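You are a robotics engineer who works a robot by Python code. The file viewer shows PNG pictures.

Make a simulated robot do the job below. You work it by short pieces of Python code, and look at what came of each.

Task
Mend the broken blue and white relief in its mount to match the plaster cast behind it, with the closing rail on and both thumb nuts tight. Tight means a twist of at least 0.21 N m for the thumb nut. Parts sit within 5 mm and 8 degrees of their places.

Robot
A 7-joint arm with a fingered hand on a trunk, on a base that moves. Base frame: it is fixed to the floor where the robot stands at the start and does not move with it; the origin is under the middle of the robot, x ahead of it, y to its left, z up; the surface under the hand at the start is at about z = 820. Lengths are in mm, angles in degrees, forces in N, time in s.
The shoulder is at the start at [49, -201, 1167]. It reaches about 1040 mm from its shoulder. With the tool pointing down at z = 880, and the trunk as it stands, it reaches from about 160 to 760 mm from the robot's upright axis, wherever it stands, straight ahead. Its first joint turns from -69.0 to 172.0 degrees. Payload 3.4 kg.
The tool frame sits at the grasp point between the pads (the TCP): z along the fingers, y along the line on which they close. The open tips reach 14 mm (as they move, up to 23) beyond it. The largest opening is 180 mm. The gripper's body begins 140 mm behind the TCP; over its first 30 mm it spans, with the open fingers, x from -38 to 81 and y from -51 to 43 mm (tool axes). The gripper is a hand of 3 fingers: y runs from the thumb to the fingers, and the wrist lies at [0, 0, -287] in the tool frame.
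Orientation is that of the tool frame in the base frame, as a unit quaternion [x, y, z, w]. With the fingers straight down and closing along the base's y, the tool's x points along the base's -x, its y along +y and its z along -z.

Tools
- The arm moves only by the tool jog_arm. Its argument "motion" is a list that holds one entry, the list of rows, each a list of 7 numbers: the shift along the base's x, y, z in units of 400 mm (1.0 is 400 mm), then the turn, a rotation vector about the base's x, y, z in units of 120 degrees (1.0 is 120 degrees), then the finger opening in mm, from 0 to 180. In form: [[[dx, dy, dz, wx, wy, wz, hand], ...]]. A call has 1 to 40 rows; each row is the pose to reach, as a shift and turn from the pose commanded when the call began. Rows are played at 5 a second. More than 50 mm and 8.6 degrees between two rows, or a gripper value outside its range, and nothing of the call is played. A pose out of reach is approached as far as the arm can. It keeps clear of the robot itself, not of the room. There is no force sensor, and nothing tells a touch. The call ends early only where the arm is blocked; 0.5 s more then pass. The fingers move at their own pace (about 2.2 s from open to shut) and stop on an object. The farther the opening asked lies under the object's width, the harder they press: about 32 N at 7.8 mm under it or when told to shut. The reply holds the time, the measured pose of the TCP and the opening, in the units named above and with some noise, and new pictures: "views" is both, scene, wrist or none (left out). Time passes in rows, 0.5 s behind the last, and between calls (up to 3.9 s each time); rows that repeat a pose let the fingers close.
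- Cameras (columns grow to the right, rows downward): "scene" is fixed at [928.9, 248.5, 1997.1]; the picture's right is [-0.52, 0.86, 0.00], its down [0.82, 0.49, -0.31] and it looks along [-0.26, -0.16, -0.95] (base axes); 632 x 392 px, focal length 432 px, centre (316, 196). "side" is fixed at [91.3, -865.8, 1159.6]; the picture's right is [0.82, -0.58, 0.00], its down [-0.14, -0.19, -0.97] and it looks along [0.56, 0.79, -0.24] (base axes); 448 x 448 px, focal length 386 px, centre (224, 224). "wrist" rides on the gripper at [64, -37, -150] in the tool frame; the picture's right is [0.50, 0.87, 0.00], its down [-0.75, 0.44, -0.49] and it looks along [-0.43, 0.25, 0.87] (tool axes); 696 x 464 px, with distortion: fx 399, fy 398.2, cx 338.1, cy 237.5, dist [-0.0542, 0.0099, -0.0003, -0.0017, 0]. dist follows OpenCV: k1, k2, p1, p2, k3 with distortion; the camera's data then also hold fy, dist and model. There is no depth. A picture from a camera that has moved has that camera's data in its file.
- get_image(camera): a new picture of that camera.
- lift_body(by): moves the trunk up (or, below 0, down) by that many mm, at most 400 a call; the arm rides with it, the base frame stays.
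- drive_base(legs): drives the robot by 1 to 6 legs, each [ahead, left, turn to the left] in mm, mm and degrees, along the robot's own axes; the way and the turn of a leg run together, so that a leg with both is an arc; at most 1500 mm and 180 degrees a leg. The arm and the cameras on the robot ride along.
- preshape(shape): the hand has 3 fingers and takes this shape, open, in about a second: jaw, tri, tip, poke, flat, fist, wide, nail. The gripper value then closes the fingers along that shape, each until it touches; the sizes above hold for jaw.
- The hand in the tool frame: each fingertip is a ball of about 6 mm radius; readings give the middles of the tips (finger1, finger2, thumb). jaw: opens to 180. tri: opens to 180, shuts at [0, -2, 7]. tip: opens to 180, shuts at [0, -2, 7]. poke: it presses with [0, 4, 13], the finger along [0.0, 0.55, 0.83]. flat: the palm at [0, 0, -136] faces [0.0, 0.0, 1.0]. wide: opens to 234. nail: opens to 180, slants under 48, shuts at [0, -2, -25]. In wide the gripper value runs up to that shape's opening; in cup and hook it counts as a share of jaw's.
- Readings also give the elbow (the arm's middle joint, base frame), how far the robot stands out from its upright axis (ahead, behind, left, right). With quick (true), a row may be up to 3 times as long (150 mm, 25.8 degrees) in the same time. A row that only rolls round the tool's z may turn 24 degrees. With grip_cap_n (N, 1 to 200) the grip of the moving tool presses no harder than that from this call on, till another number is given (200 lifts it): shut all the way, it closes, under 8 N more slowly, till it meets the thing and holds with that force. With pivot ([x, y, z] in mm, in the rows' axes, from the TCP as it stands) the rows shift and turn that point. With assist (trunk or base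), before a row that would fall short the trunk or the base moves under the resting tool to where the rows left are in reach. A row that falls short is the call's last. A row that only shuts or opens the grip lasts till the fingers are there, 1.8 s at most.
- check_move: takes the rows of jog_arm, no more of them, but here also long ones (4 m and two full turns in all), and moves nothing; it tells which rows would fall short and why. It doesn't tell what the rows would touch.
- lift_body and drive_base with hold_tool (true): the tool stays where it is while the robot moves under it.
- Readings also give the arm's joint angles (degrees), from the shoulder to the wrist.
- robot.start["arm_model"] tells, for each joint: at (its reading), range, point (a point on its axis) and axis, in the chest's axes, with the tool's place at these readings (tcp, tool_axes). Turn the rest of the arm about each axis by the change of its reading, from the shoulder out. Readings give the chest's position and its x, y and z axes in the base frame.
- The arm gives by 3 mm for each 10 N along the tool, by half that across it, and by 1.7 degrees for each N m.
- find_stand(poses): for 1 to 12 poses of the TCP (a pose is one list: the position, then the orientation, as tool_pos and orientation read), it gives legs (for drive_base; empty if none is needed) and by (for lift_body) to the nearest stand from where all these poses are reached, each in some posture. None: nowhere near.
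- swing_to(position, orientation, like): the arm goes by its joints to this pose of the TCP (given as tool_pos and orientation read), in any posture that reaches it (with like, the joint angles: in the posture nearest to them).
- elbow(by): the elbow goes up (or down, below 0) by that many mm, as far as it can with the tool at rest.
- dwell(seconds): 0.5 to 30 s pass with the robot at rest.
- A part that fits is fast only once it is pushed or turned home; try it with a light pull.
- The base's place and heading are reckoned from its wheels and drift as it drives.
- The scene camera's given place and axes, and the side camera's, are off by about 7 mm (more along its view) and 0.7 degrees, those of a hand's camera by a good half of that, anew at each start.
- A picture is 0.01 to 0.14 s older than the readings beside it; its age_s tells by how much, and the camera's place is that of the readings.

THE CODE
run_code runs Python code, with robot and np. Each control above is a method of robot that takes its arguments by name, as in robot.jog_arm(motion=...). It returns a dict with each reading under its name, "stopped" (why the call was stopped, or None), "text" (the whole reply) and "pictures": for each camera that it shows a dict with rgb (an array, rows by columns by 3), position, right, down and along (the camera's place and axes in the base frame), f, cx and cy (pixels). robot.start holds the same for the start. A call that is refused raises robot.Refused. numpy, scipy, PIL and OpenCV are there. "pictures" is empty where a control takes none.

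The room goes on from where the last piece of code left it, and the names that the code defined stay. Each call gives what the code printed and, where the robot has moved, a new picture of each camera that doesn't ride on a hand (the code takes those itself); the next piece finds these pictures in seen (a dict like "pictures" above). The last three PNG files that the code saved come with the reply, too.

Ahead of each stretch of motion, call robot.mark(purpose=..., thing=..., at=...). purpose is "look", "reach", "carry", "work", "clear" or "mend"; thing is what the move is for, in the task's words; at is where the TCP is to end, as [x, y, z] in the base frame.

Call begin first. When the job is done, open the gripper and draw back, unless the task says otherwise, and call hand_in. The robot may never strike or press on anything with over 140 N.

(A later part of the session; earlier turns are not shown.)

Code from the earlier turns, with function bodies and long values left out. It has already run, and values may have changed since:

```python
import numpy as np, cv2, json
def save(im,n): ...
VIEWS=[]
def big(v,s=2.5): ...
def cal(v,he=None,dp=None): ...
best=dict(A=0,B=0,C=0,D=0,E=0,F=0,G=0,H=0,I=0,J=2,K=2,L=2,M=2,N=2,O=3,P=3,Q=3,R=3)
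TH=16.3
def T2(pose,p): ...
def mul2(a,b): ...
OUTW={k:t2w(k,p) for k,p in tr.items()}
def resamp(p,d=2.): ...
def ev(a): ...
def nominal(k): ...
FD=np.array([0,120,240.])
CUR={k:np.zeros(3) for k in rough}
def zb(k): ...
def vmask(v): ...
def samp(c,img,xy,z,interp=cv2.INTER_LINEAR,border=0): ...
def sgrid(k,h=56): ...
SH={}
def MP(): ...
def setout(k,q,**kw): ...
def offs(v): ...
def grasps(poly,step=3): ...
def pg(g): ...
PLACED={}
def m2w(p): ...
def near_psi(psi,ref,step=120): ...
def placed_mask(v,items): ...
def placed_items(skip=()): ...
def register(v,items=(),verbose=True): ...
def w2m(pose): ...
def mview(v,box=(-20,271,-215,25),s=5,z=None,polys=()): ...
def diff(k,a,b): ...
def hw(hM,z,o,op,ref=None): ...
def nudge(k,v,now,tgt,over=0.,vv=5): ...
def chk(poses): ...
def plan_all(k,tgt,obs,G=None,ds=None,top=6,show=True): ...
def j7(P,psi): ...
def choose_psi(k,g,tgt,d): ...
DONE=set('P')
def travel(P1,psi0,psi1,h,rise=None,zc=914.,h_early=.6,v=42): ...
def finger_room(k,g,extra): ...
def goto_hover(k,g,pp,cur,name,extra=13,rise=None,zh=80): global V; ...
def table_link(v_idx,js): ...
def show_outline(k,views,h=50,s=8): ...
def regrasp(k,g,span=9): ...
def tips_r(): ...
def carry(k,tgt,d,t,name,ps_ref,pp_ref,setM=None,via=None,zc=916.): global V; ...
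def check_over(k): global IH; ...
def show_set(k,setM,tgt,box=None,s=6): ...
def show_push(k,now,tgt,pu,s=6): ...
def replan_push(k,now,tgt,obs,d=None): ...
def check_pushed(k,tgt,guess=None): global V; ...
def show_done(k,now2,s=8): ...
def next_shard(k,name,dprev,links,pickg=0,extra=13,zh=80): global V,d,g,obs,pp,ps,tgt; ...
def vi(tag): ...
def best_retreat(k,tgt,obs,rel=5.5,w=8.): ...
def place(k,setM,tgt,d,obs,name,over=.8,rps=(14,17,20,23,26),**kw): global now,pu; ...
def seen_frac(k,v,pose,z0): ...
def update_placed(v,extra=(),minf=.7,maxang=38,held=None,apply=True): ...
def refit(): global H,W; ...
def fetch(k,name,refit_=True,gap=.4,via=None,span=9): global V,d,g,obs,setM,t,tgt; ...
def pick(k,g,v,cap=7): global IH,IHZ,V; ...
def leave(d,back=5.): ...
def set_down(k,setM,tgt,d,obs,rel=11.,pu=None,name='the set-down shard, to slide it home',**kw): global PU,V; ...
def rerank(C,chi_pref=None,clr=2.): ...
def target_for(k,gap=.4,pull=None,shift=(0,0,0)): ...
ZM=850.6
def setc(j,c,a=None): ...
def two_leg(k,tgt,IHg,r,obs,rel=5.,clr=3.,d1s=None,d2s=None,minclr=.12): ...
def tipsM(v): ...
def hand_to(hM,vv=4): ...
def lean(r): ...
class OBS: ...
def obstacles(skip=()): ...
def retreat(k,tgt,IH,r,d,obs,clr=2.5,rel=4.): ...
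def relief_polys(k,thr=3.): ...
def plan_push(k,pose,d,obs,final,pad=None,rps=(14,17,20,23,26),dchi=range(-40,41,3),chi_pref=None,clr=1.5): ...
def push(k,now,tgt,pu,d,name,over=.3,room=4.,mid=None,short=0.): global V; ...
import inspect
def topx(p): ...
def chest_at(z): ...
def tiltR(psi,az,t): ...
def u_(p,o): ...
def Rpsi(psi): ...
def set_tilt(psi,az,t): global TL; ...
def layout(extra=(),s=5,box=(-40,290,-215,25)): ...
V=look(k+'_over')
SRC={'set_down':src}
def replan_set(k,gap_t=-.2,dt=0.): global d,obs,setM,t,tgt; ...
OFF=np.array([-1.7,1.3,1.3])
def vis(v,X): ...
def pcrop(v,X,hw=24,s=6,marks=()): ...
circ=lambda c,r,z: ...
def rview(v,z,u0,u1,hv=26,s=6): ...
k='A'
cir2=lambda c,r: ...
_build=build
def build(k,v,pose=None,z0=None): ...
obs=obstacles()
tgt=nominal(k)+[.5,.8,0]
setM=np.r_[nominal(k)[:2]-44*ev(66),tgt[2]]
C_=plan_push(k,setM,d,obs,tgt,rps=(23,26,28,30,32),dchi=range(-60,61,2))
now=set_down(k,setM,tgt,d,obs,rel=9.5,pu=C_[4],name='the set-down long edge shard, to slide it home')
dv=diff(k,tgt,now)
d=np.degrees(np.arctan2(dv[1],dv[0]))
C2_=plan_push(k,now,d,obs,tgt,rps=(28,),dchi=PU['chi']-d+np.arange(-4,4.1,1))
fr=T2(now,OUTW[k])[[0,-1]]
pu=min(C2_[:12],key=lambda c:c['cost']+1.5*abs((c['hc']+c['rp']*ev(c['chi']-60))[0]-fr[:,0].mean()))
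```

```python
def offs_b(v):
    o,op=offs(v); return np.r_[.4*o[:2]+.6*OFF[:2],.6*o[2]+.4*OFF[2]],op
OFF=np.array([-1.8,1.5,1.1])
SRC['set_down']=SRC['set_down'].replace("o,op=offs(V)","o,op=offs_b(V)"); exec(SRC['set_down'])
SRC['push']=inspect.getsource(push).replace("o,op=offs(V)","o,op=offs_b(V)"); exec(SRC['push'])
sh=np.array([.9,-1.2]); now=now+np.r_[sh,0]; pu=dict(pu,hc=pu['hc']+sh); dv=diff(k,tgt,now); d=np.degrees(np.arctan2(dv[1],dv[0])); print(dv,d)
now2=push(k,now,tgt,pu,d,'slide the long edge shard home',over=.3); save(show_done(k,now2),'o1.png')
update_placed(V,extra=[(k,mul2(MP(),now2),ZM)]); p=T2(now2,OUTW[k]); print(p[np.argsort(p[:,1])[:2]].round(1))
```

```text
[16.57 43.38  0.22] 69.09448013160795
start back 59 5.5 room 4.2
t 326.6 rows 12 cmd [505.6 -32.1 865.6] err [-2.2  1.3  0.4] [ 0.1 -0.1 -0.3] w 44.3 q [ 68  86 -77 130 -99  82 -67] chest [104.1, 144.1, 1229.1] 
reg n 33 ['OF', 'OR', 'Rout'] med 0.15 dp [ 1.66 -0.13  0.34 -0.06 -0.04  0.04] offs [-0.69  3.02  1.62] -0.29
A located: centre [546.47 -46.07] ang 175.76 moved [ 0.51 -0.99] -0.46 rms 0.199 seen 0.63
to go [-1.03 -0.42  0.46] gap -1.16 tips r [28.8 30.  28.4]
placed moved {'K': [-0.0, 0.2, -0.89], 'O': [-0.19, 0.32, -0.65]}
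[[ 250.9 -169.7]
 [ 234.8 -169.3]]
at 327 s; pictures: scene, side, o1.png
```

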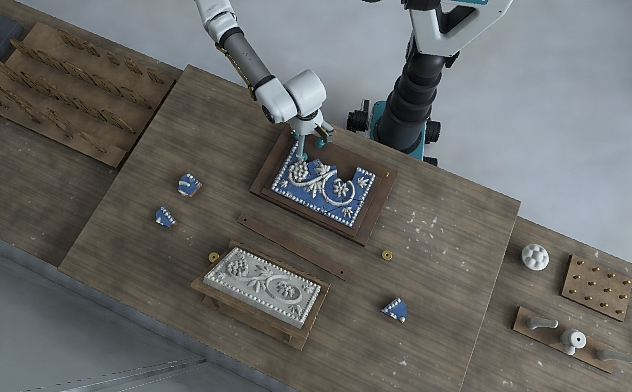

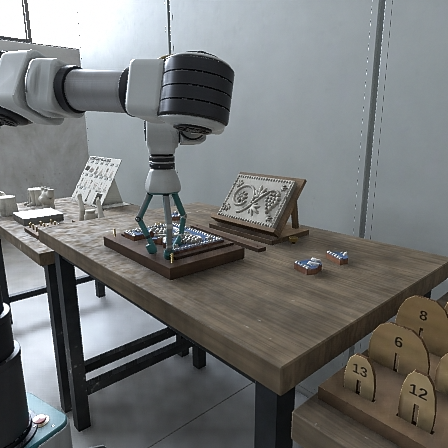

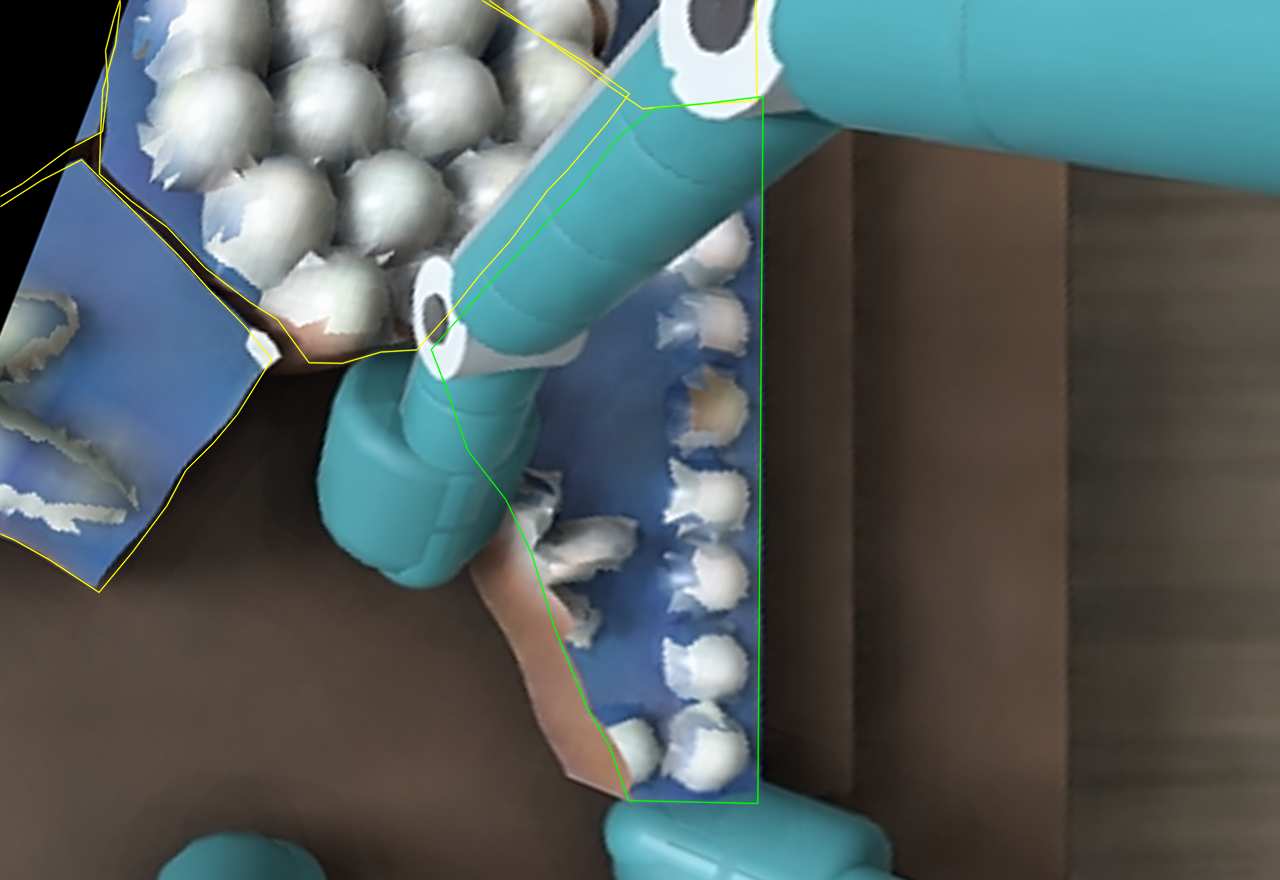

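```python
PLACED[k]=now2; DONE.add(k); dprev=d
save(show_outline('G',[VIEWS[vi('I_hover')],VIEWS[best['G']]],h=45),'o1.png')
save(show_outline('H',[VIEWS[vi('I_hover')],VIEWS[vi('I_grip')]],h=45),'o2.png')
save(show_outline('Q',[VIEWS[vi('R_hover')],VIEWS[best['Q']]],h=45),'o3.png')
```

```text
at 327 s; pictures: o1.png, o2.png, o3.png
```

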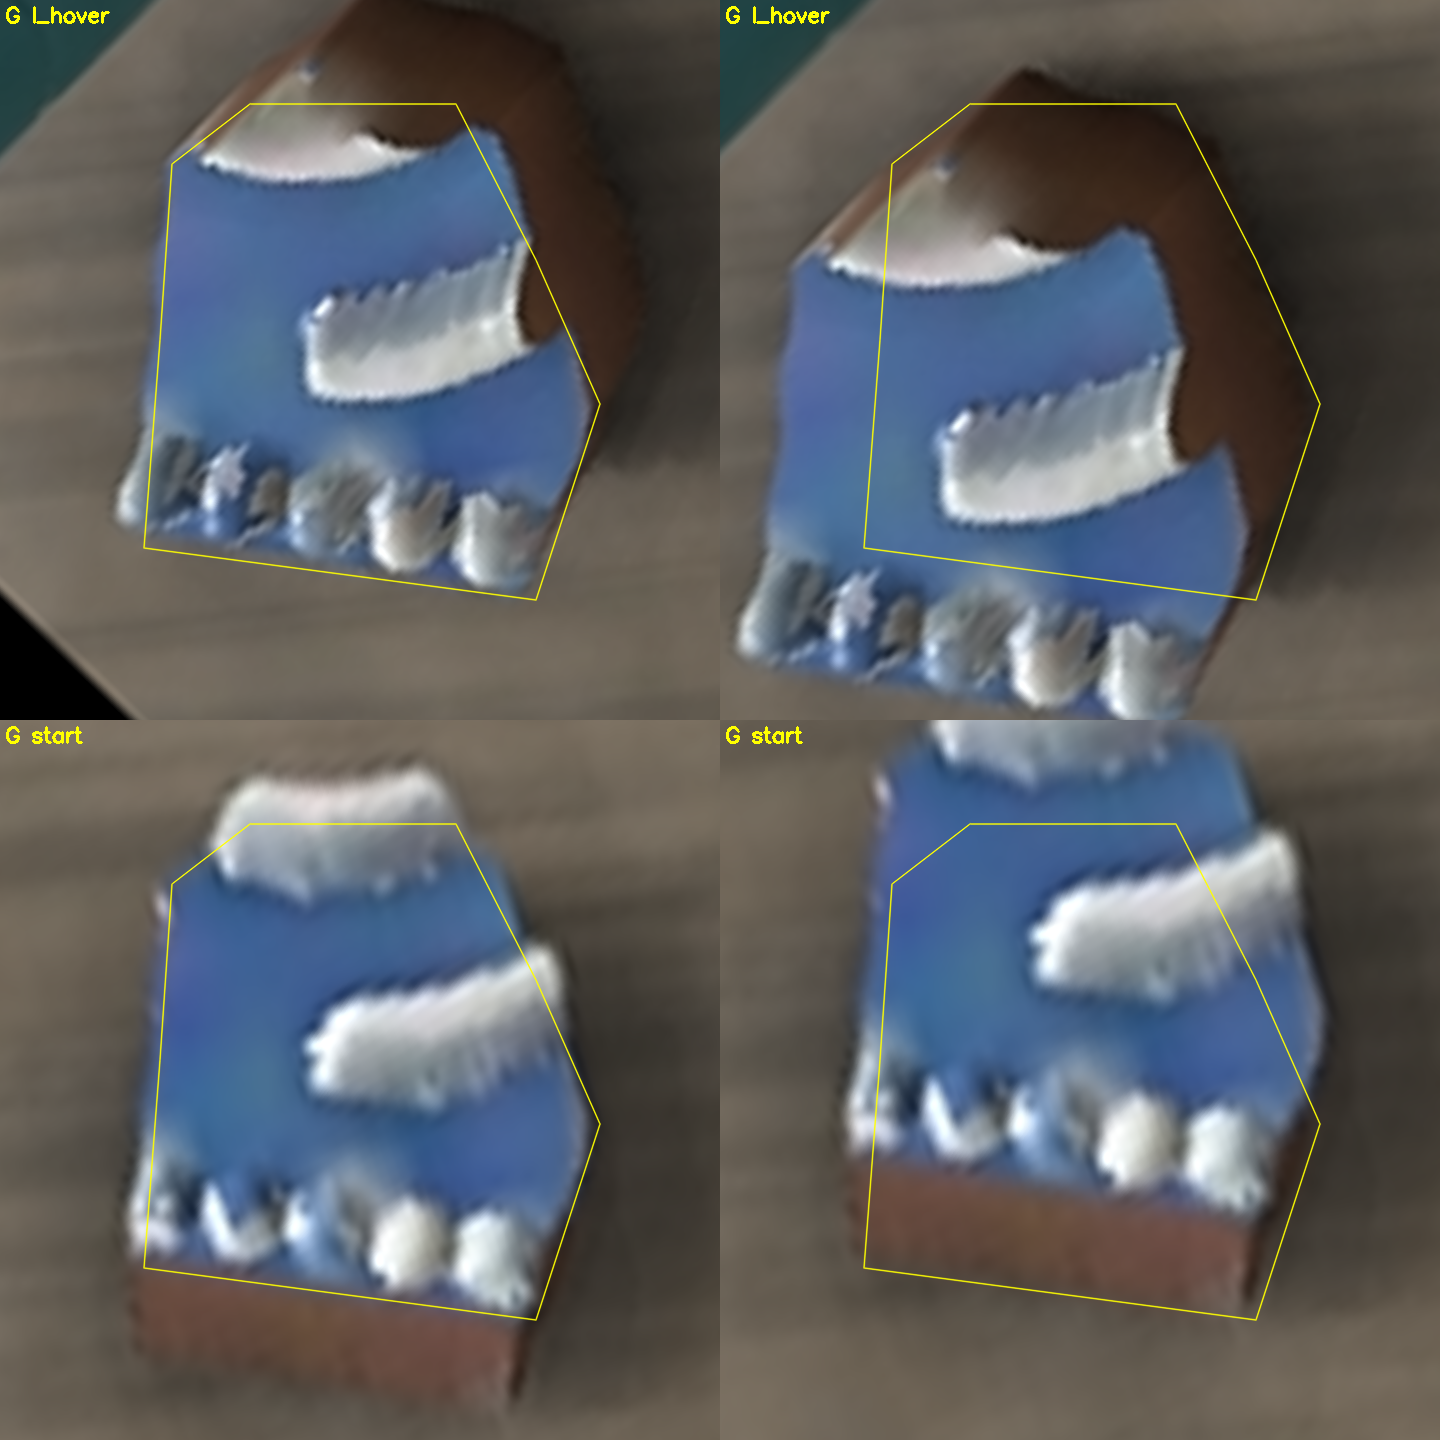

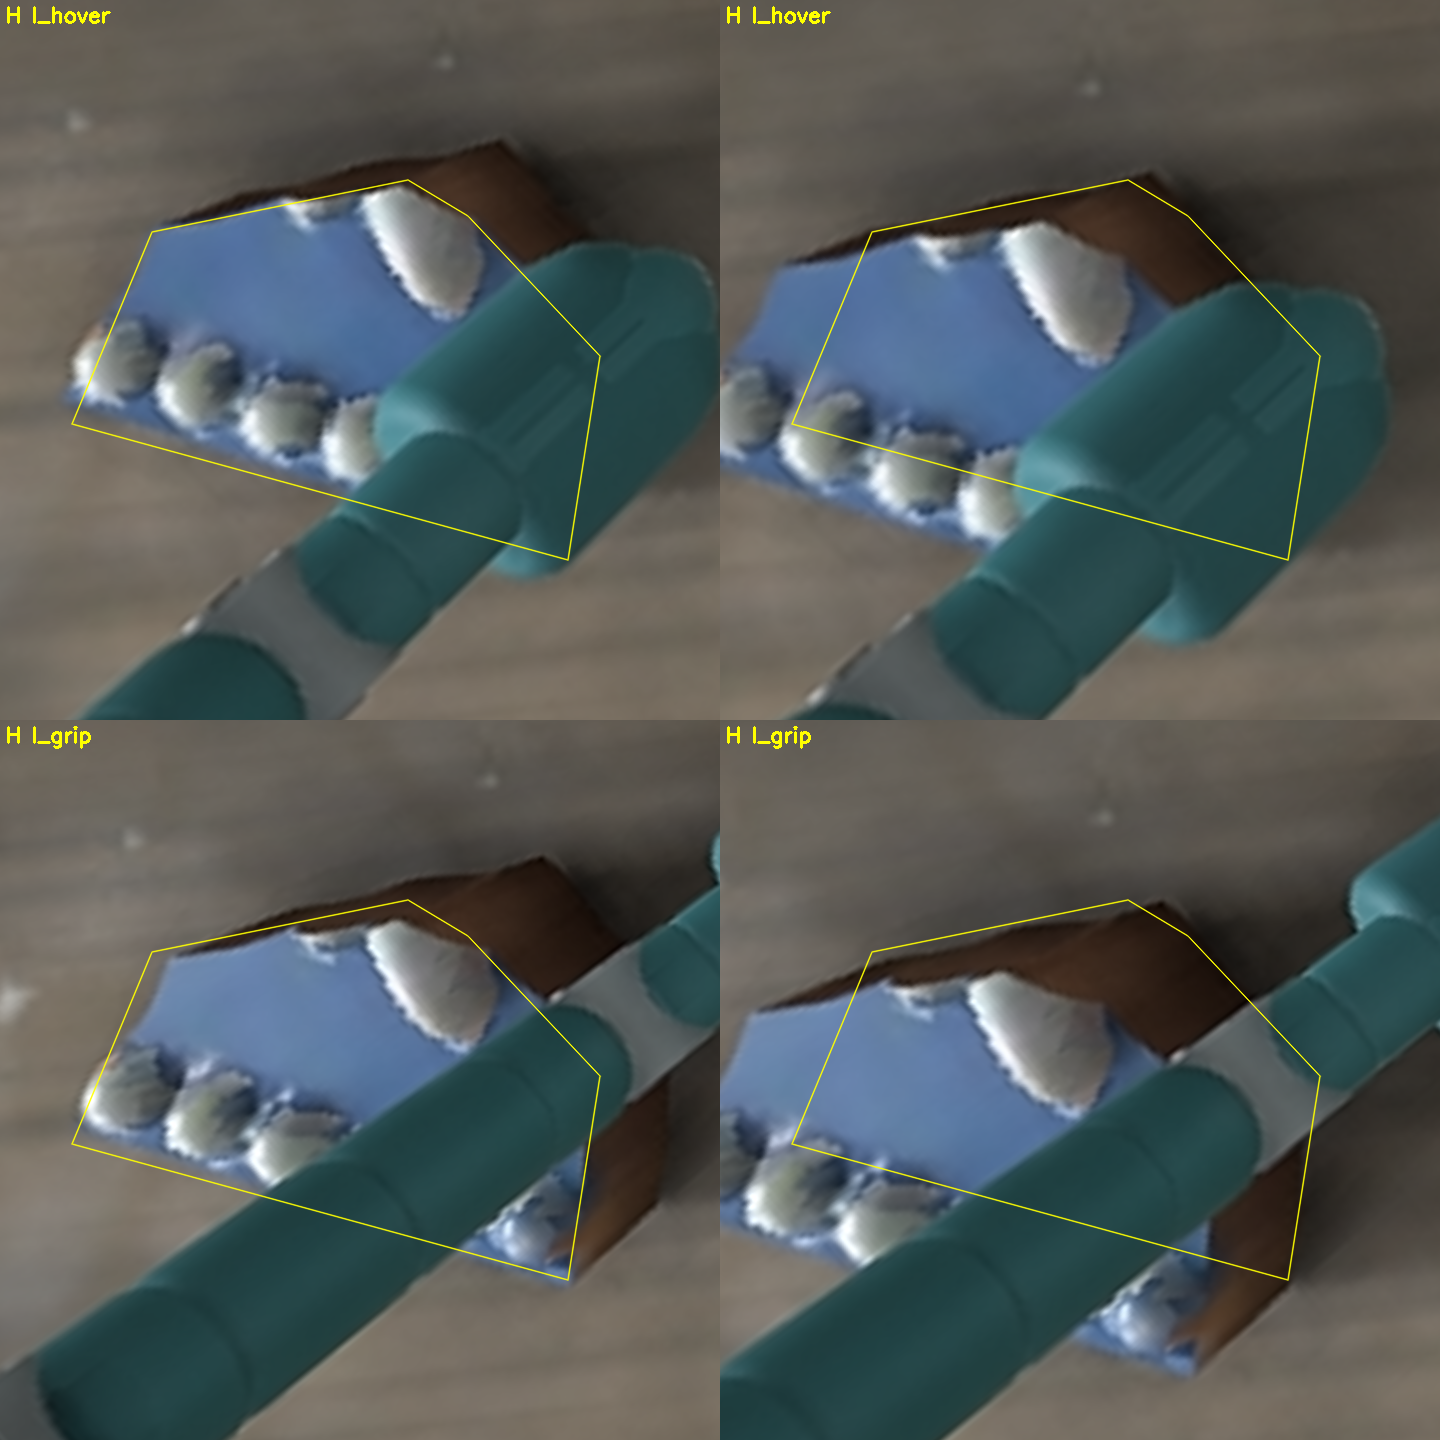

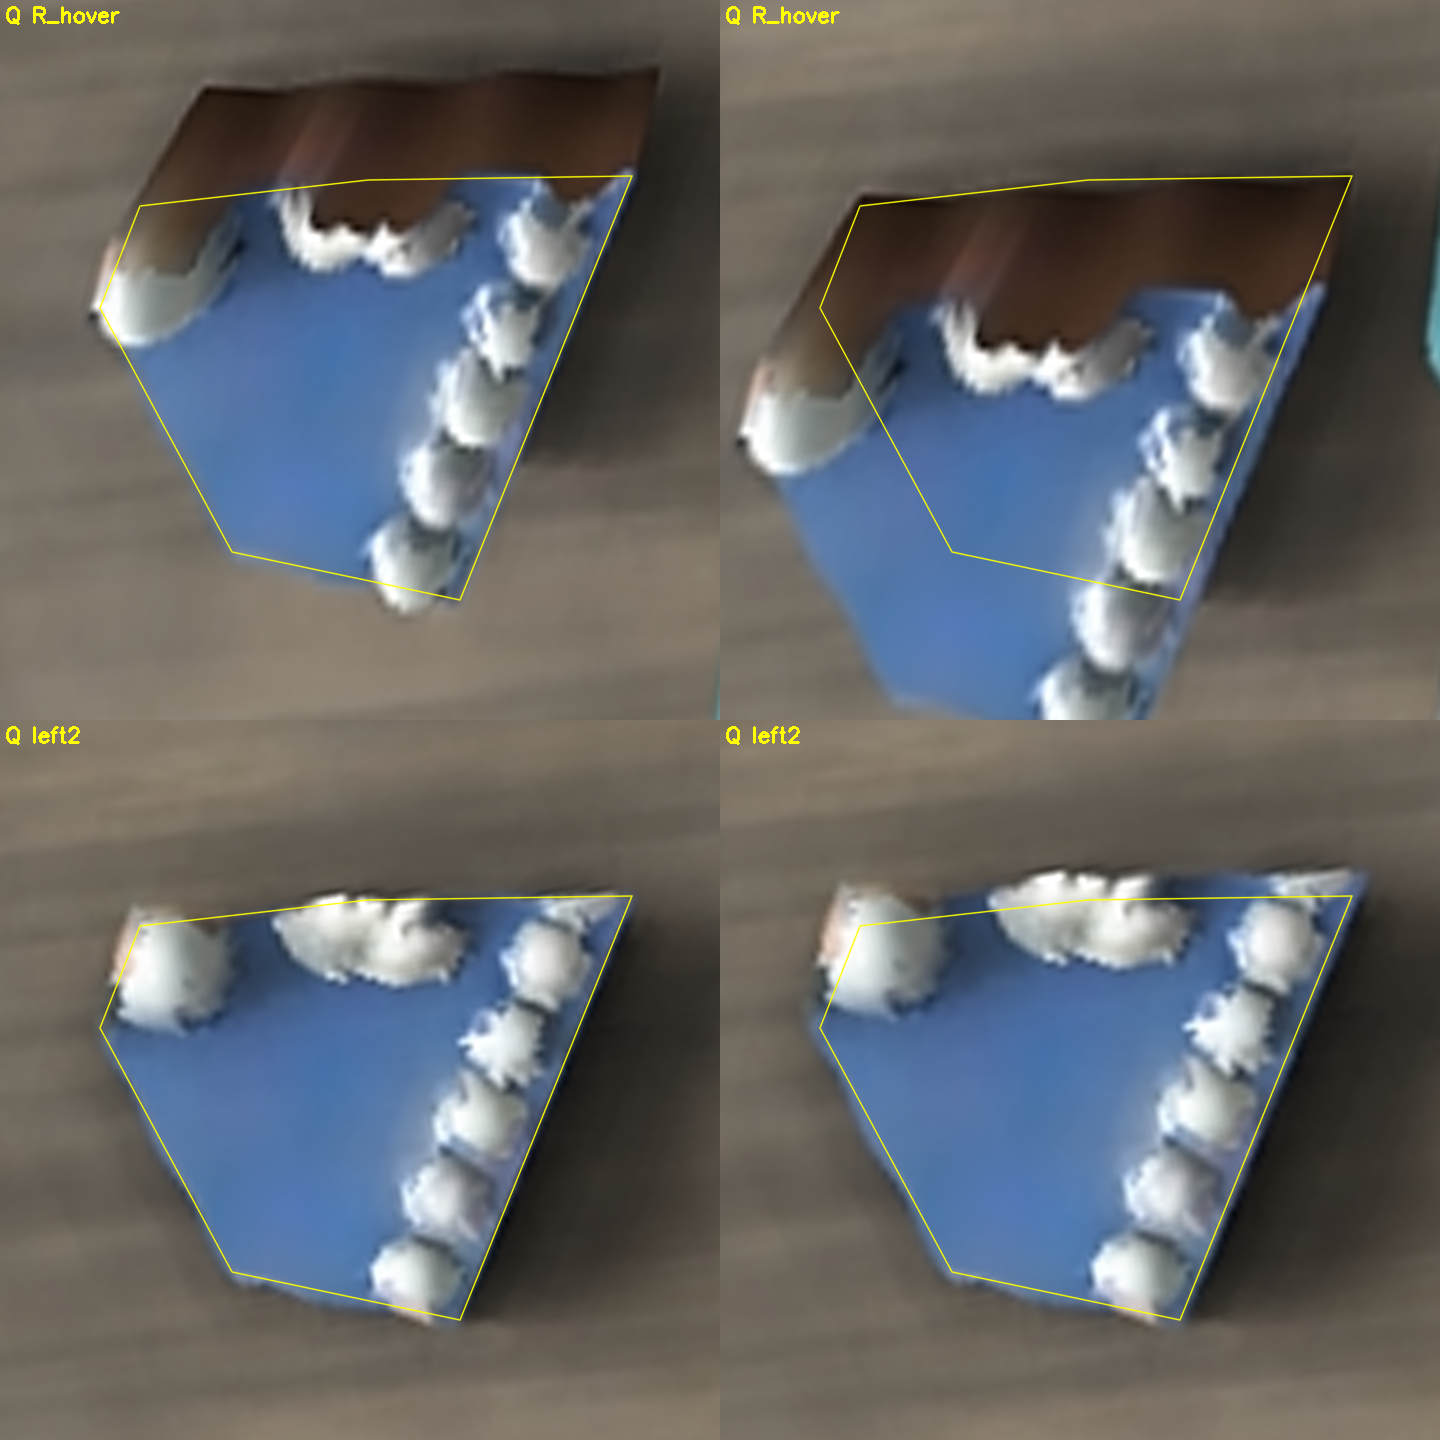

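```python
setout('G',[(168,158),(240,110),(305,68),(400,100),(485,126),(510,180),(530,240),(560,320),(590,405),(560,490),(530,588),(135,532),(143,400),(160,270)],h=45)
setout('Q',[(142,194),(210,194),(280,190),(350,181),(420,183),(480,176),(560,176),(634,172),(458,611),(400,596),(330,584),(280,566),(232,555),(190,475),(150,410),(125,350),(98,307),(120,250)],h=45)
setout('H',[(158,226),(230,210),(300,198),(370,186),(432,176),(490,235),(540,290),(597,352),(582,450),(563,548),(62,405),(115,315)],h=45)
build('G',VIEWS[vi('I_hover')]); refit()
ex=[]
for j in 'GQ':
    tg,ob=target_for(j,.3); print(diff(j,tg,nominal(j))); res=plan_all(j,tg,ob,top=6)
    _,t_,d_,g_=res[0]; sM=np.r_[tg[:2]-t_*ev(d_),tg[2]]
    C_=plan_push(j,sM,d_,ob,tg,rps=(14,17,20,23,26,30),dchi=range(-51,52,3))
    for c in C_[:3]: print(pg(c))
    ex+=[(T2(tg,OUTW[j]),(255,0,255)),(T2(sM,OUTW[j]),(0,255,0))]+[(cir2(f,6),(255,0,0)) for f in T2(sM,g_['c']+g_['r']*ev(g_['psi']+FD))]
    pu=C_[0]; ex+=[(cir2(f,6),(0,200,255)) for f in pu['hc']+pu['rp']*ev(pu['chi']+np.array([60,-60,180.]))]
ex+=[(np.array([[-40,-210],[290,-210.]]),(200,200,200))]
save(layout(ex,box=(-40,290,-255,25)),'o1.png')
for g_ in grasps(OUTW['H'],2)[:8]: print(pg(g_))
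```

```text
W,H 249.08180479668613 169.45908238445065 median abs 0.210194459165439 rms 0.3543638883741491 mean 0.004647573551795196
[ 0.06 -0.06 -0.02]
G cone 93.0 120.0 centre 106.0
   37.7 t 27.0 d 106 {'psi': 112.0, 'c': [773.9, -263.8], 'r': 37.0, 'ang': 25.5, 'worst': 25.5, 'bend': 1.8, 'off': 1.4, 'cost': 26.9}
   38.4 t 29.0 d 103 {'psi': 110.0, 'c': [773.6, -264.2], 'r': 37.0, 'ang': 23.5, 'worst': 23.5, 'bend': 1.6, 'off': 1.8, 'cost': 25.2}
   38.4 t 24.5 d 106 {'psi': 114.0, 'c': [774.1, -263.4], 'r': 37.1, 'ang': 27.5, 'worst': 27.5, 'bend': 2.4, 'off': 1.0, 'cost': 28.6}
   39.5 t 45.5 d 106 {'psi': 68.0, 'c': [772.5, -262.8], 'r': 33.0, 'ang': 19.6, 'worst': 19.6, 'bend': 3.4, 'off': 1.5, 'cost': 21.3}
   40.1 t 47.0 d 106 {'psi': 66.0, 'c': [772.8, -262.4], 'r': 32.8, 'ang': 19.9, 'worst': 19.9, 'bend': 2.9, 'off': 1.2, 'cost': 21.3}
   41.3 t 44.0 d 106 {'psi': 70.0, 'c': [772.4, -263.3], 'r': 33.1, 'ang': 21.6, 'worst': 21.6, 'bend': 4.2, 'off': 1.9, 'cost': 23.7}
{'hc': [93.9, -212.6], 'chi': 88.0, 'rp': 14, 'worst': 16.0, 'inc': 16.0, 'bend': 0, 'lat': [19.5, -13.3], 'cl': 5.300000190734863, 'lean': 4.1, 'cost': -3.5}
{'hc': [93.3, -212.5], 'chi': 88.0, 'rp': 14, 'worst': 16.0, 'inc': 16.0, 'bend': 0, 'lat': [20.0, -12.8], 'cl': 4.699999809265137, 'lean': 4.0, 'cost': -3.1}
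{'hc': [92.8, -212.7], 'chi': 88.0, 'rp': 14, 'worst': 16.0, 'inc': 16.0, 'bend': 0, 'lat': [20.5, -12.3], 'cl': 4.400000095367432, 'lean': 4.2, 'cost': -2.0}
[ 0.   -0.11  0.01]
Q cone 49.0 116.0 centre 82.0
   25.4 t 37.0 d 75 {'psi': 2.0, 'c': [770.5, 410.2], 'r': 29.8, 'ang': 6.2, 'worst': 6.2, 'bend': 9.0, 'off': 1.8, 'cost': 9.0}
   25.6 t 37.0 d 75 {'psi': 4.0, 'c': [770.4, 410.2], 'r': 29.8, 'ang': 6.3, 'worst': 6.3, 'bend': 9.0, 'off': 1.9, 'cost': 9.2}
   27.5 t 33.0 d 69 {'psi': 6.0, 'c': [770.4, 410.3], 'r': 29.8, 'ang': 8.3, 'worst': 8.3, 'bend': 7.8, 'off': 2.0, 'cost': 11.1}
   27.6 t 33.5 d 69 {'psi': 0.0, 'c': [770.4, 410.0], 'r': 29.8, 'ang': 8.2, 'worst': 8.2, 'bend': 9.0, 'off': 1.8, 'cost': 11.0}
   29.1 t 33.0 d 69 {'psi': 8.0, 'c': [770.4, 410.4], 'r': 29.8, 'ang': 10.3, 'worst': 10.3, 'bend': 4.8, 'off': 2.1, 'cost': 12.7}
   29.4 t 33.0 d 69 {'psi': 118.0, 'c': [770.3, 410.0], 'r': 29.9, 'ang': 10.2, 'worst': 10.2, 'bend': 9.0, 'off': 1.9, 'cost': 13.0}
{'hc': [191.6, -224.6], 'chi': 90.4, 'rp': 20, 'worst': 14.6, 'inc': 14.6, 'bend': 0, 'lat': [13.4, -28.2], 'cl': 5.599999904632568, 'lean': 2.5, 'cost': -6.4}
{'hc': [192.1, -224.5], 'chi': 90.4, 'rp': 20, 'worst': 14.6, 'inc': 14.6, 'bend': 0, 'lat': [13.0, -28.7], 'cl': 5.099999904632568, 'lean': 2.4, 'cost': -6.4}
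{'hc': [189.4, -223.3], 'chi': 90.4, 'rp': 17, 'worst': 14.6, 'inc': 14.6, 'bend': 0, 'lat': [13.4, -23.9], 'cl': 9.600000381469727, 'lean': 2.7, 'cost': -6.3}
{'psi': 16.0, 'c': [885.7, -269.6], 'r': 27.8, 'ang': 28.1, 'worst': 28.1, 'bend': 0.6, 'off': 7.9, 'cost': 34.5}
{'psi': 18.0, 'c': [886.1, -269.8], 'r': 27.7, 'ang': 26.1, 'worst': 26.1, 'bend': 14.4, 'off': 8.1, 'cost': 34.7}
{'psi': 70.0, 'c': [890.7, -256.3], 'r': 28.4, 'ang': 25.9, 'worst': 27.1, 'bend': 21.3, 'off': 7.3, 'cost': 35.6}
{'psi': 14.0, 'c': [885.5, -269.5], 'r': 27.9, 'ang': 30.1, 'worst': 30.1, 'bend': 0.6, 'off': 7.8, 'cost': 36.4}
{'psi': 42.0, 'c': [889.9, -264.4], 'r': 27.1, 'ang': 32.3, 'worst': 32.3, 'bend': 2.8, 'off': 5.0, 'cost': 36.7}
{'psi': 40.0, 'c': [889.5, -265.4], 'r': 27.0, 'ang': 32.6, 'worst': 32.6, 'bend': 3.7, 'off': 5.3, 'cost': 37.4}
{'psi': 44.0, 'c': [890.2, -263.4], 'r': 27.1, 'ang': 33.6, 'worst': 34.3, 'bend': 2.8, 'off': 4.9, 'cost': 38.2}
{'psi': 12.0, 'c': [885.2, -269.4], 'r': 28.2, 'ang': 32.1, 'worst': 32.1, 'bend': 1.4, 'off': 7.7, 'cost': 38.5}
at 327 s; pictures: o1.png
```

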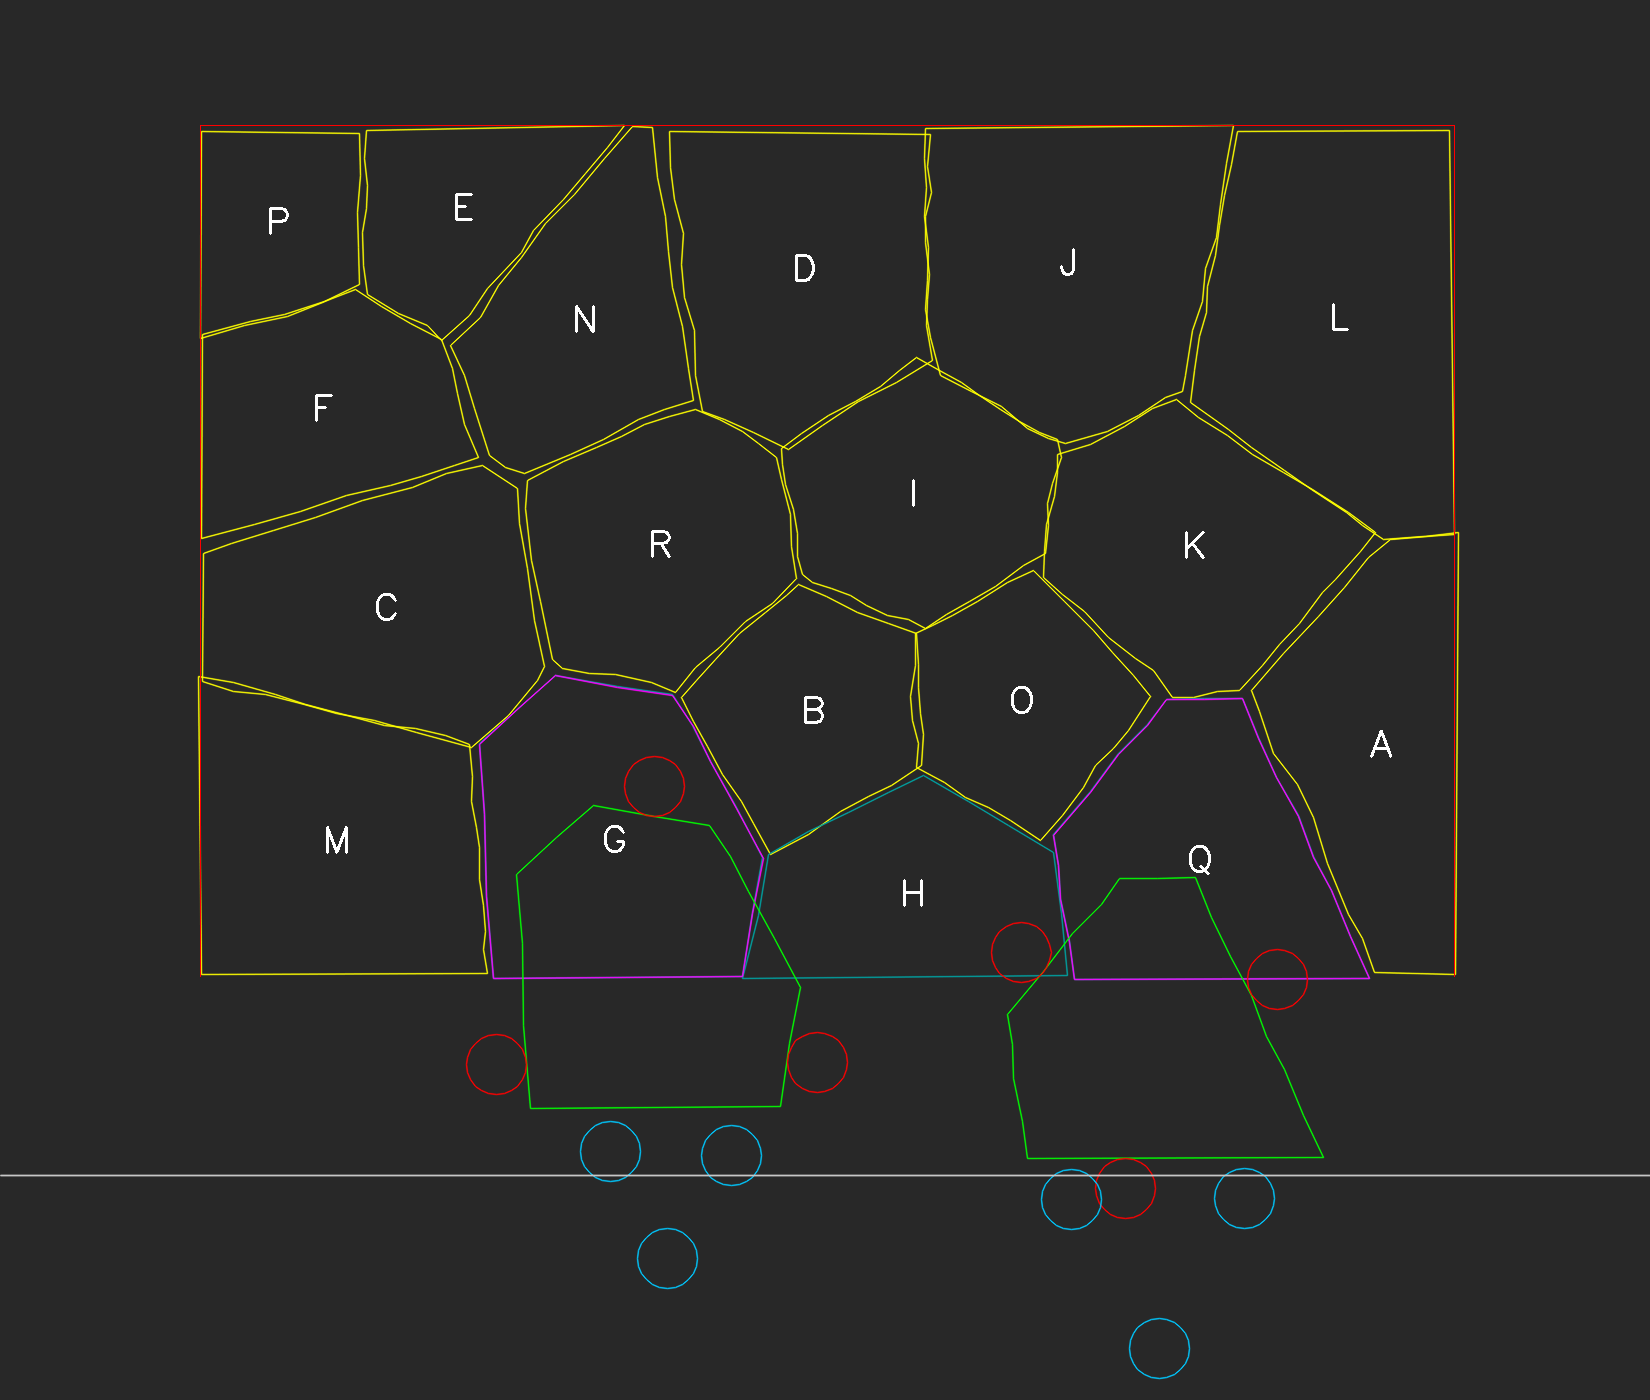

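```python
k='G'; next_shard(k,'front edge shard with the end of the stem',dprev,(0,vi('E_hover'),vi('D_hover'),vi('F_hover'),vi('I_hover')))
save(show_outline(k,[V,VIEWS[vi('I_hover')]],h=45),'o1.png'); save(big(V,2),'o2.png')
```

```text
G cone 92.0 120.0 centre 106.0
   37.9 t 27.5 d 106 {'psi': 112.0, 'c': [773.9, -263.8], 'r': 37.0, 'ang': 25.5, 'worst': 25.5, 'bend': 1.8, 'off': 1.4, 'cost': 26.9}
   38.4 t 25.0 d 100 {'psi': 110.0, 'c': [773.6, -264.2], 'r': 37.0, 'ang': 23.5, 'worst': 23.5, 'bend': 1.6, 'off': 1.8, 'cost': 25.2}
   38.4 t 24.5 d 106 {'psi': 114.0, 'c': [774.1, -263.4], 'r': 37.1, 'ang': 27.5, 'worst': 27.5, 'bend': 2.4, 'off': 1.0, 'cost': 28.6}
   39.5 t 45.5 d 106 {'psi': 68.0, 'c': [772.5, -262.8], 'r': 33.0, 'ang': 19.6, 'worst': 19.6, 'bend': 3.4, 'off': 1.5, 'cost': 21.3}
yaw options [(np.float64(144.0), np.float64(232.0), np.float64(246.0), np.float64(253.0)), (np.float64(227.0), np.float64(112.0), np.float64(126.0), np.float64(253.0))] j7=0 at 126 204
room [35.2 11.8]
t 329.9 rows 14 cmd [ 775.7 -265.3  900.4] err [-2.4  1.8 -1.2] [0.2 0.3 0.3] w 86.6 q [  74   80  -72   66  -93   88 -104] chest [105.7, 142.1, 1230.2] 
tips r [49.5 50.  49.7]
table matches 125 dp [ 1.58  1.42 -0.38  0.01 -0.03 -0.11] offs [-0.33  2.57 -0.45]
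G located: centre [ 774.11 -262.24] ang 0.25 moved [0.13 0.14] 0.25 rms 0.215 seen 1.0
at 330 s; pictures: scene, side, o1.png, o2.png
```

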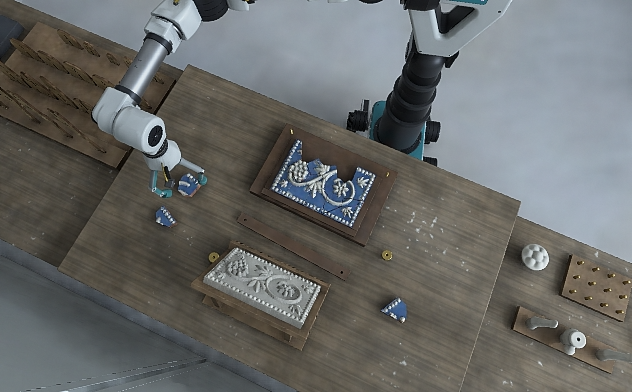

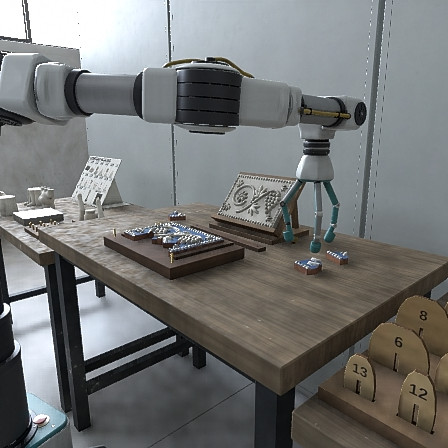

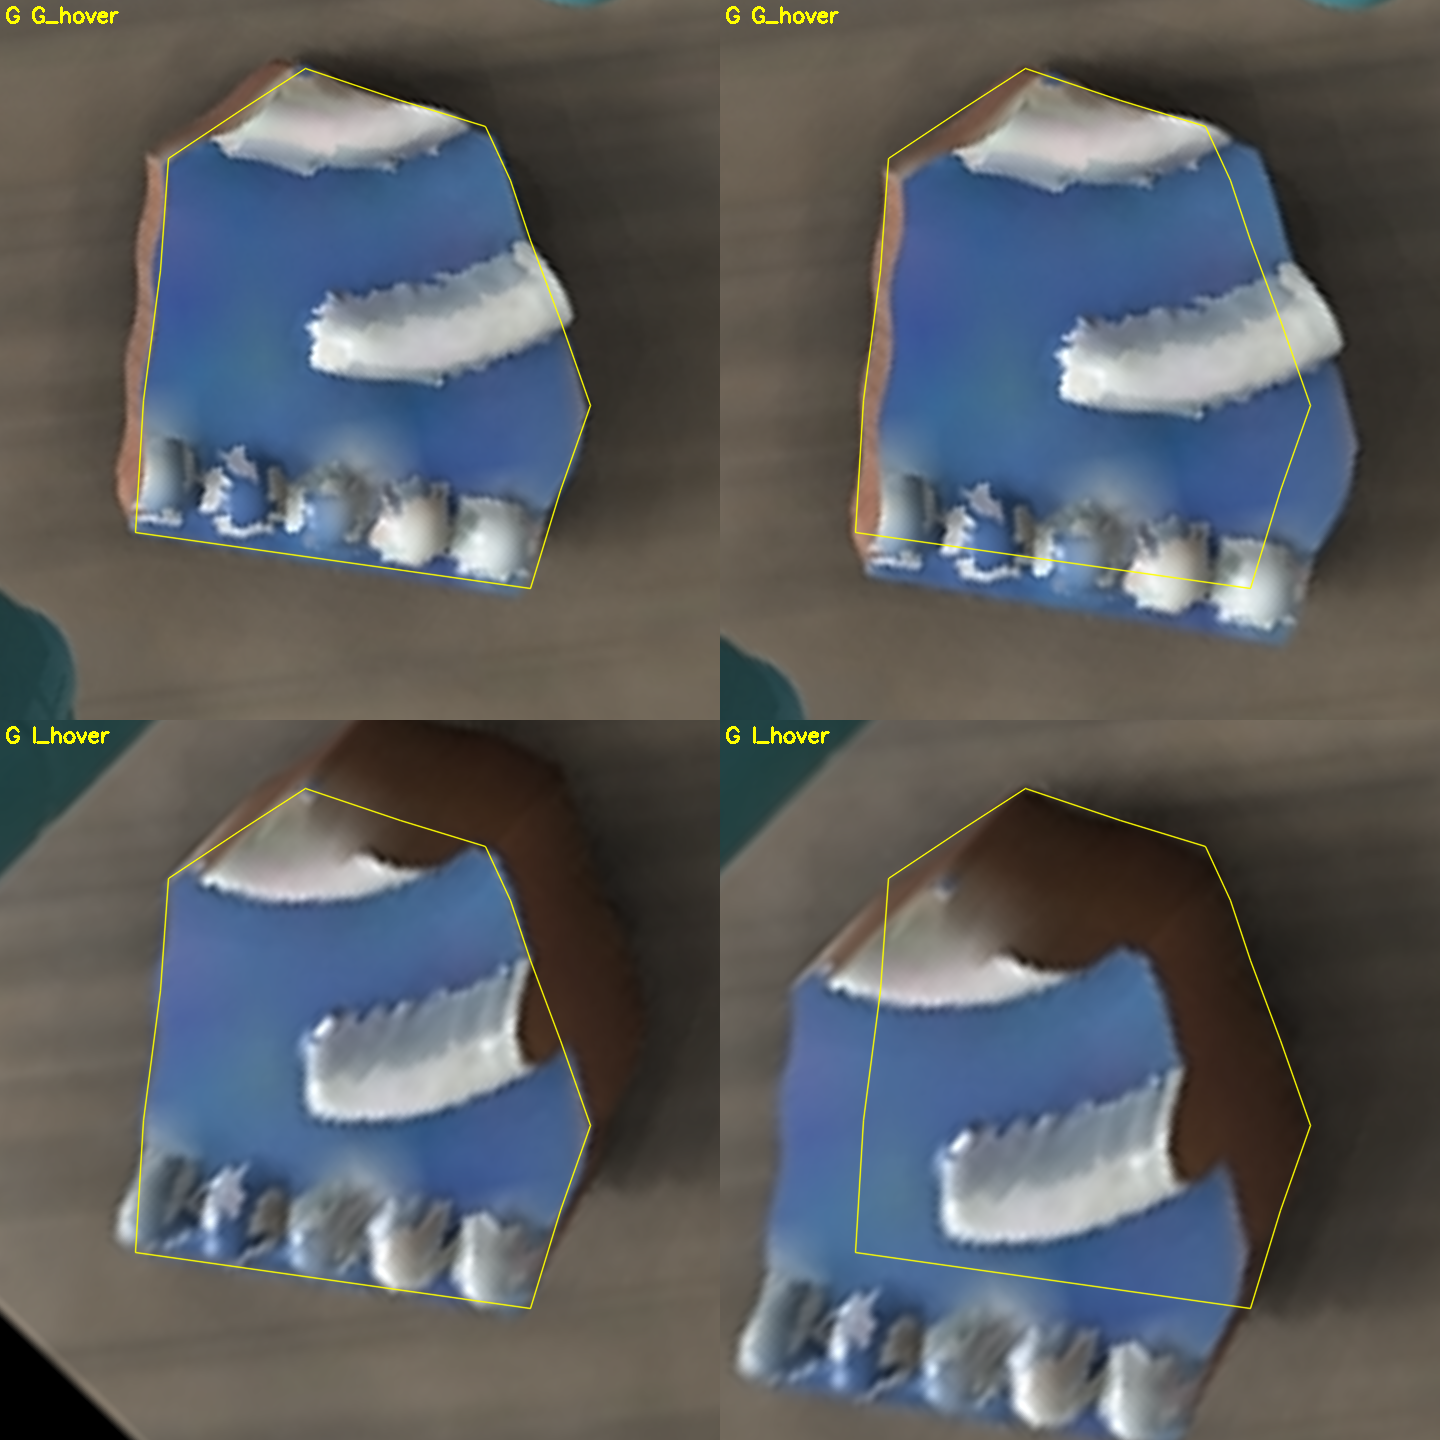

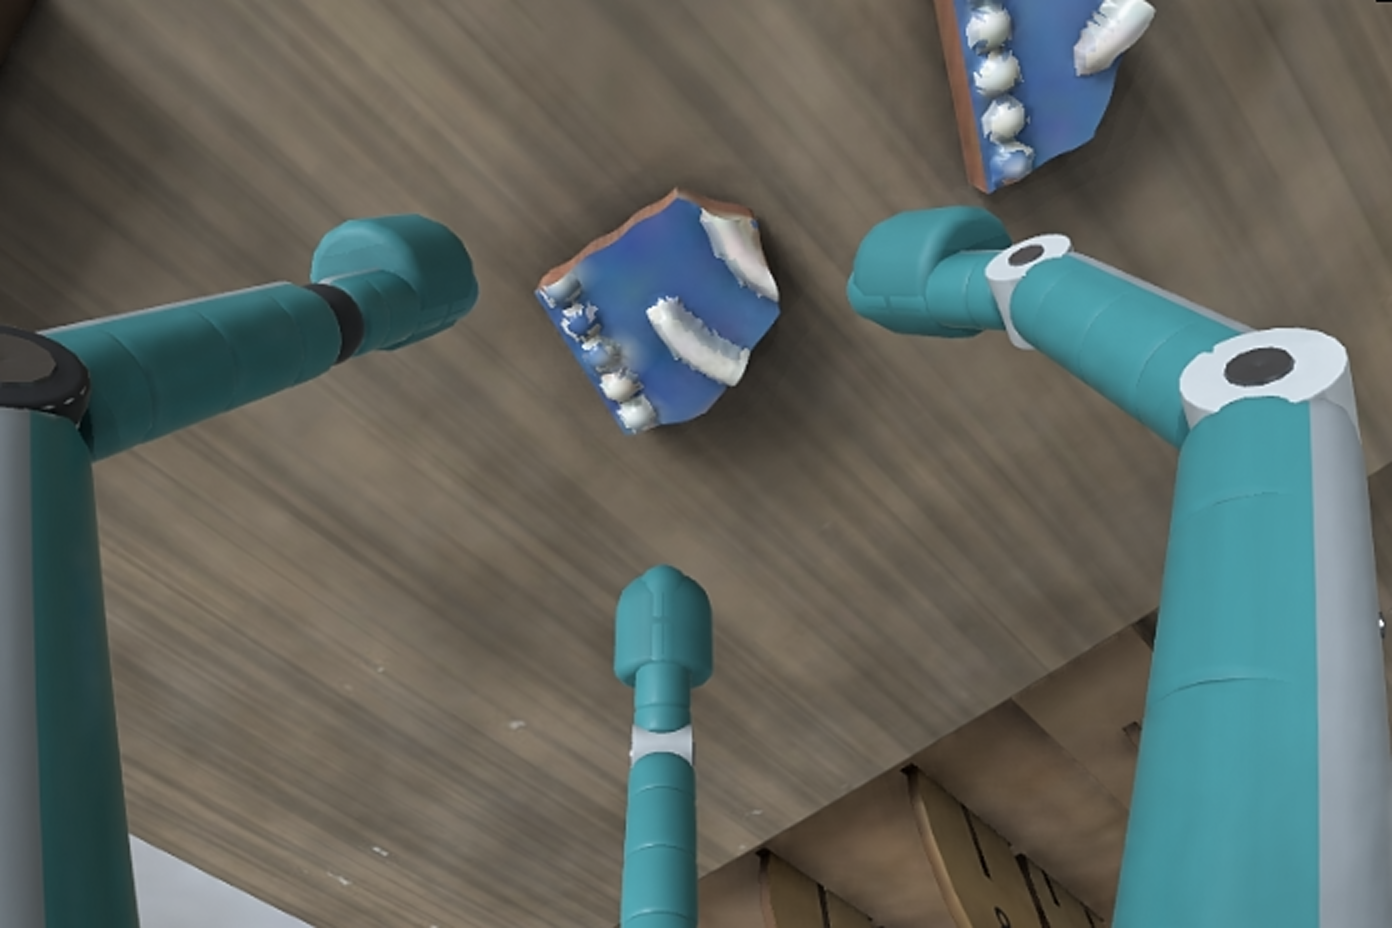

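```python
setout('G',[(165,160),(200,142),(240,112),(275,80),(300,65),(350,85),(400,102),(440,110),(488,130),(505,180),(528,245),(555,310),(575,360),(588,410),(572,465),(545,515),(526,598),(133,536),(136,490),(143,440),(144,385),(154,330),(153,260),(162,205)],h=45)
fetch(k,'front edge shard with the end of the stem',gap=.3,span=4)
C_=plan_push(k,setM,d,obs,tgt,rps=(17,20,23),dchi=range(-40,41,1))
for c in C_[:5]: print(pg(c))
```

```text
W,H 249.05107158275723 169.6370393714393 median abs 0.1960238777791125 rms 0.3418694457244953 mean 0.006191190724904347
target vs nominal [ 0.11 -0.05 -0.01]
grasp {'psi': 110.0, 'c': [774.0, -264.0], 'r': 36.4, 'ang': 27.9, 'worst': 28.0, 'bend': 15.4, 'off': 1.9, 'cost': 31.7}
room [34.8 12.1]
t 333.1 rows 8 cmd [ 775.2 -265.9  838.2] err [-1.5  1.  -0.6] [-0.   0.1 -0.2] w 57.3 q [  68   78  -74   64  -91   80 -103] chest [105.8, 142.1, 1230.2] 
tips [[29.7, 17.0, 6.9], [-30.8, 17.5, 7.2], [0.0, -33.6, 6.3]] expected w 60.8
G located: centre [ 772.79 -262.76] ang 0.59 moved [-0.78 -0.55] 0.59 rms 0.09 seen 0.88
grip height 16.1 tcp-plan [-0.  -0.7]
cone 93.0 119.0 [(100, np.float64(26.0)), (102, np.float64(29.0)), (104, np.float64(33.5)), (106, np.float64(39.0)), (108, np.float64(43.0)), (110, np.float64(50.5)), (112, np.float64(60.0))]
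t 337.8 rows 17 cmd [492.   95.3 905.6] err [-0.8  3.   0.9] [ 0.2  0.1 -0.2] w 58.0 q [ 78  62 -78 128 -96  93 -36] chest [105.8, 144.1, 1226.7] 
reg n 25 ['OF', 'OR'] med 0.06 dp [ 1.84  0.56 -1.03  0.09 -0.07  0.07] offs [-0.36  0.94 -0.08] -0.18
G located: centre [489.42  98.42] ang 13.13 moved [-0.65  0.52] -0.52 rms 0.132 seen 0.88
placed moved {'D': [0.09, 1.66, -0.27], 'R': [2.79, 0.77, 1.39], 'O': [1.08, -0.76, 1.49]}
{'hc': [89.0, -213.7], 'chi': 88.2, 'rp': 17, 'worst': 10.2, 'inc': 10.1, 'bend': 6.1, 'lat': [21.3, -16.6], 'cl': 1.899999976158142, 'lean': 3.5, 'cost': 0.7}
{'hc': [88.5, -213.7], 'chi': 88.2, 'rp': 17, 'worst': 10.1, 'inc': 10.1, 'bend': 0, 'lat': [21.8, -16.1], 'cl': 1.5, 'lean': 3.5, 'cost': 0.7}
{'hc': [89.0, -213.7], 'chi': 87.2, 'rp': 17, 'worst': 10.2, 'inc': 10.1, 'bend': 6.1, 'lat': [21.3, -16.6], 'cl': 1.7999999523162842, 'lean': 3.8, 'cost': 1.5}
{'hc': [87.9, -213.5], 'chi': 88.2, 'rp': 17, 'worst': 10.2, 'inc': 10.1, 'bend': 0, 'lat': [22.8, -15.6], 'cl': 1.100000023841858, 'lean': 3.3, 'cost': 4.4}
{'hc': [89.5, -213.9], 'chi': 87.2, 'rp': 17, 'worst': 10.2, 'inc': 10.1, 'bend': 22.3, 'lat': [20.8, -17.1], 'cl': 2.4000000953674316, 'lean': 3.9, 'cost': 5.6}
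at 338 s; pictures: scene, side, o2.png, o1.png
```

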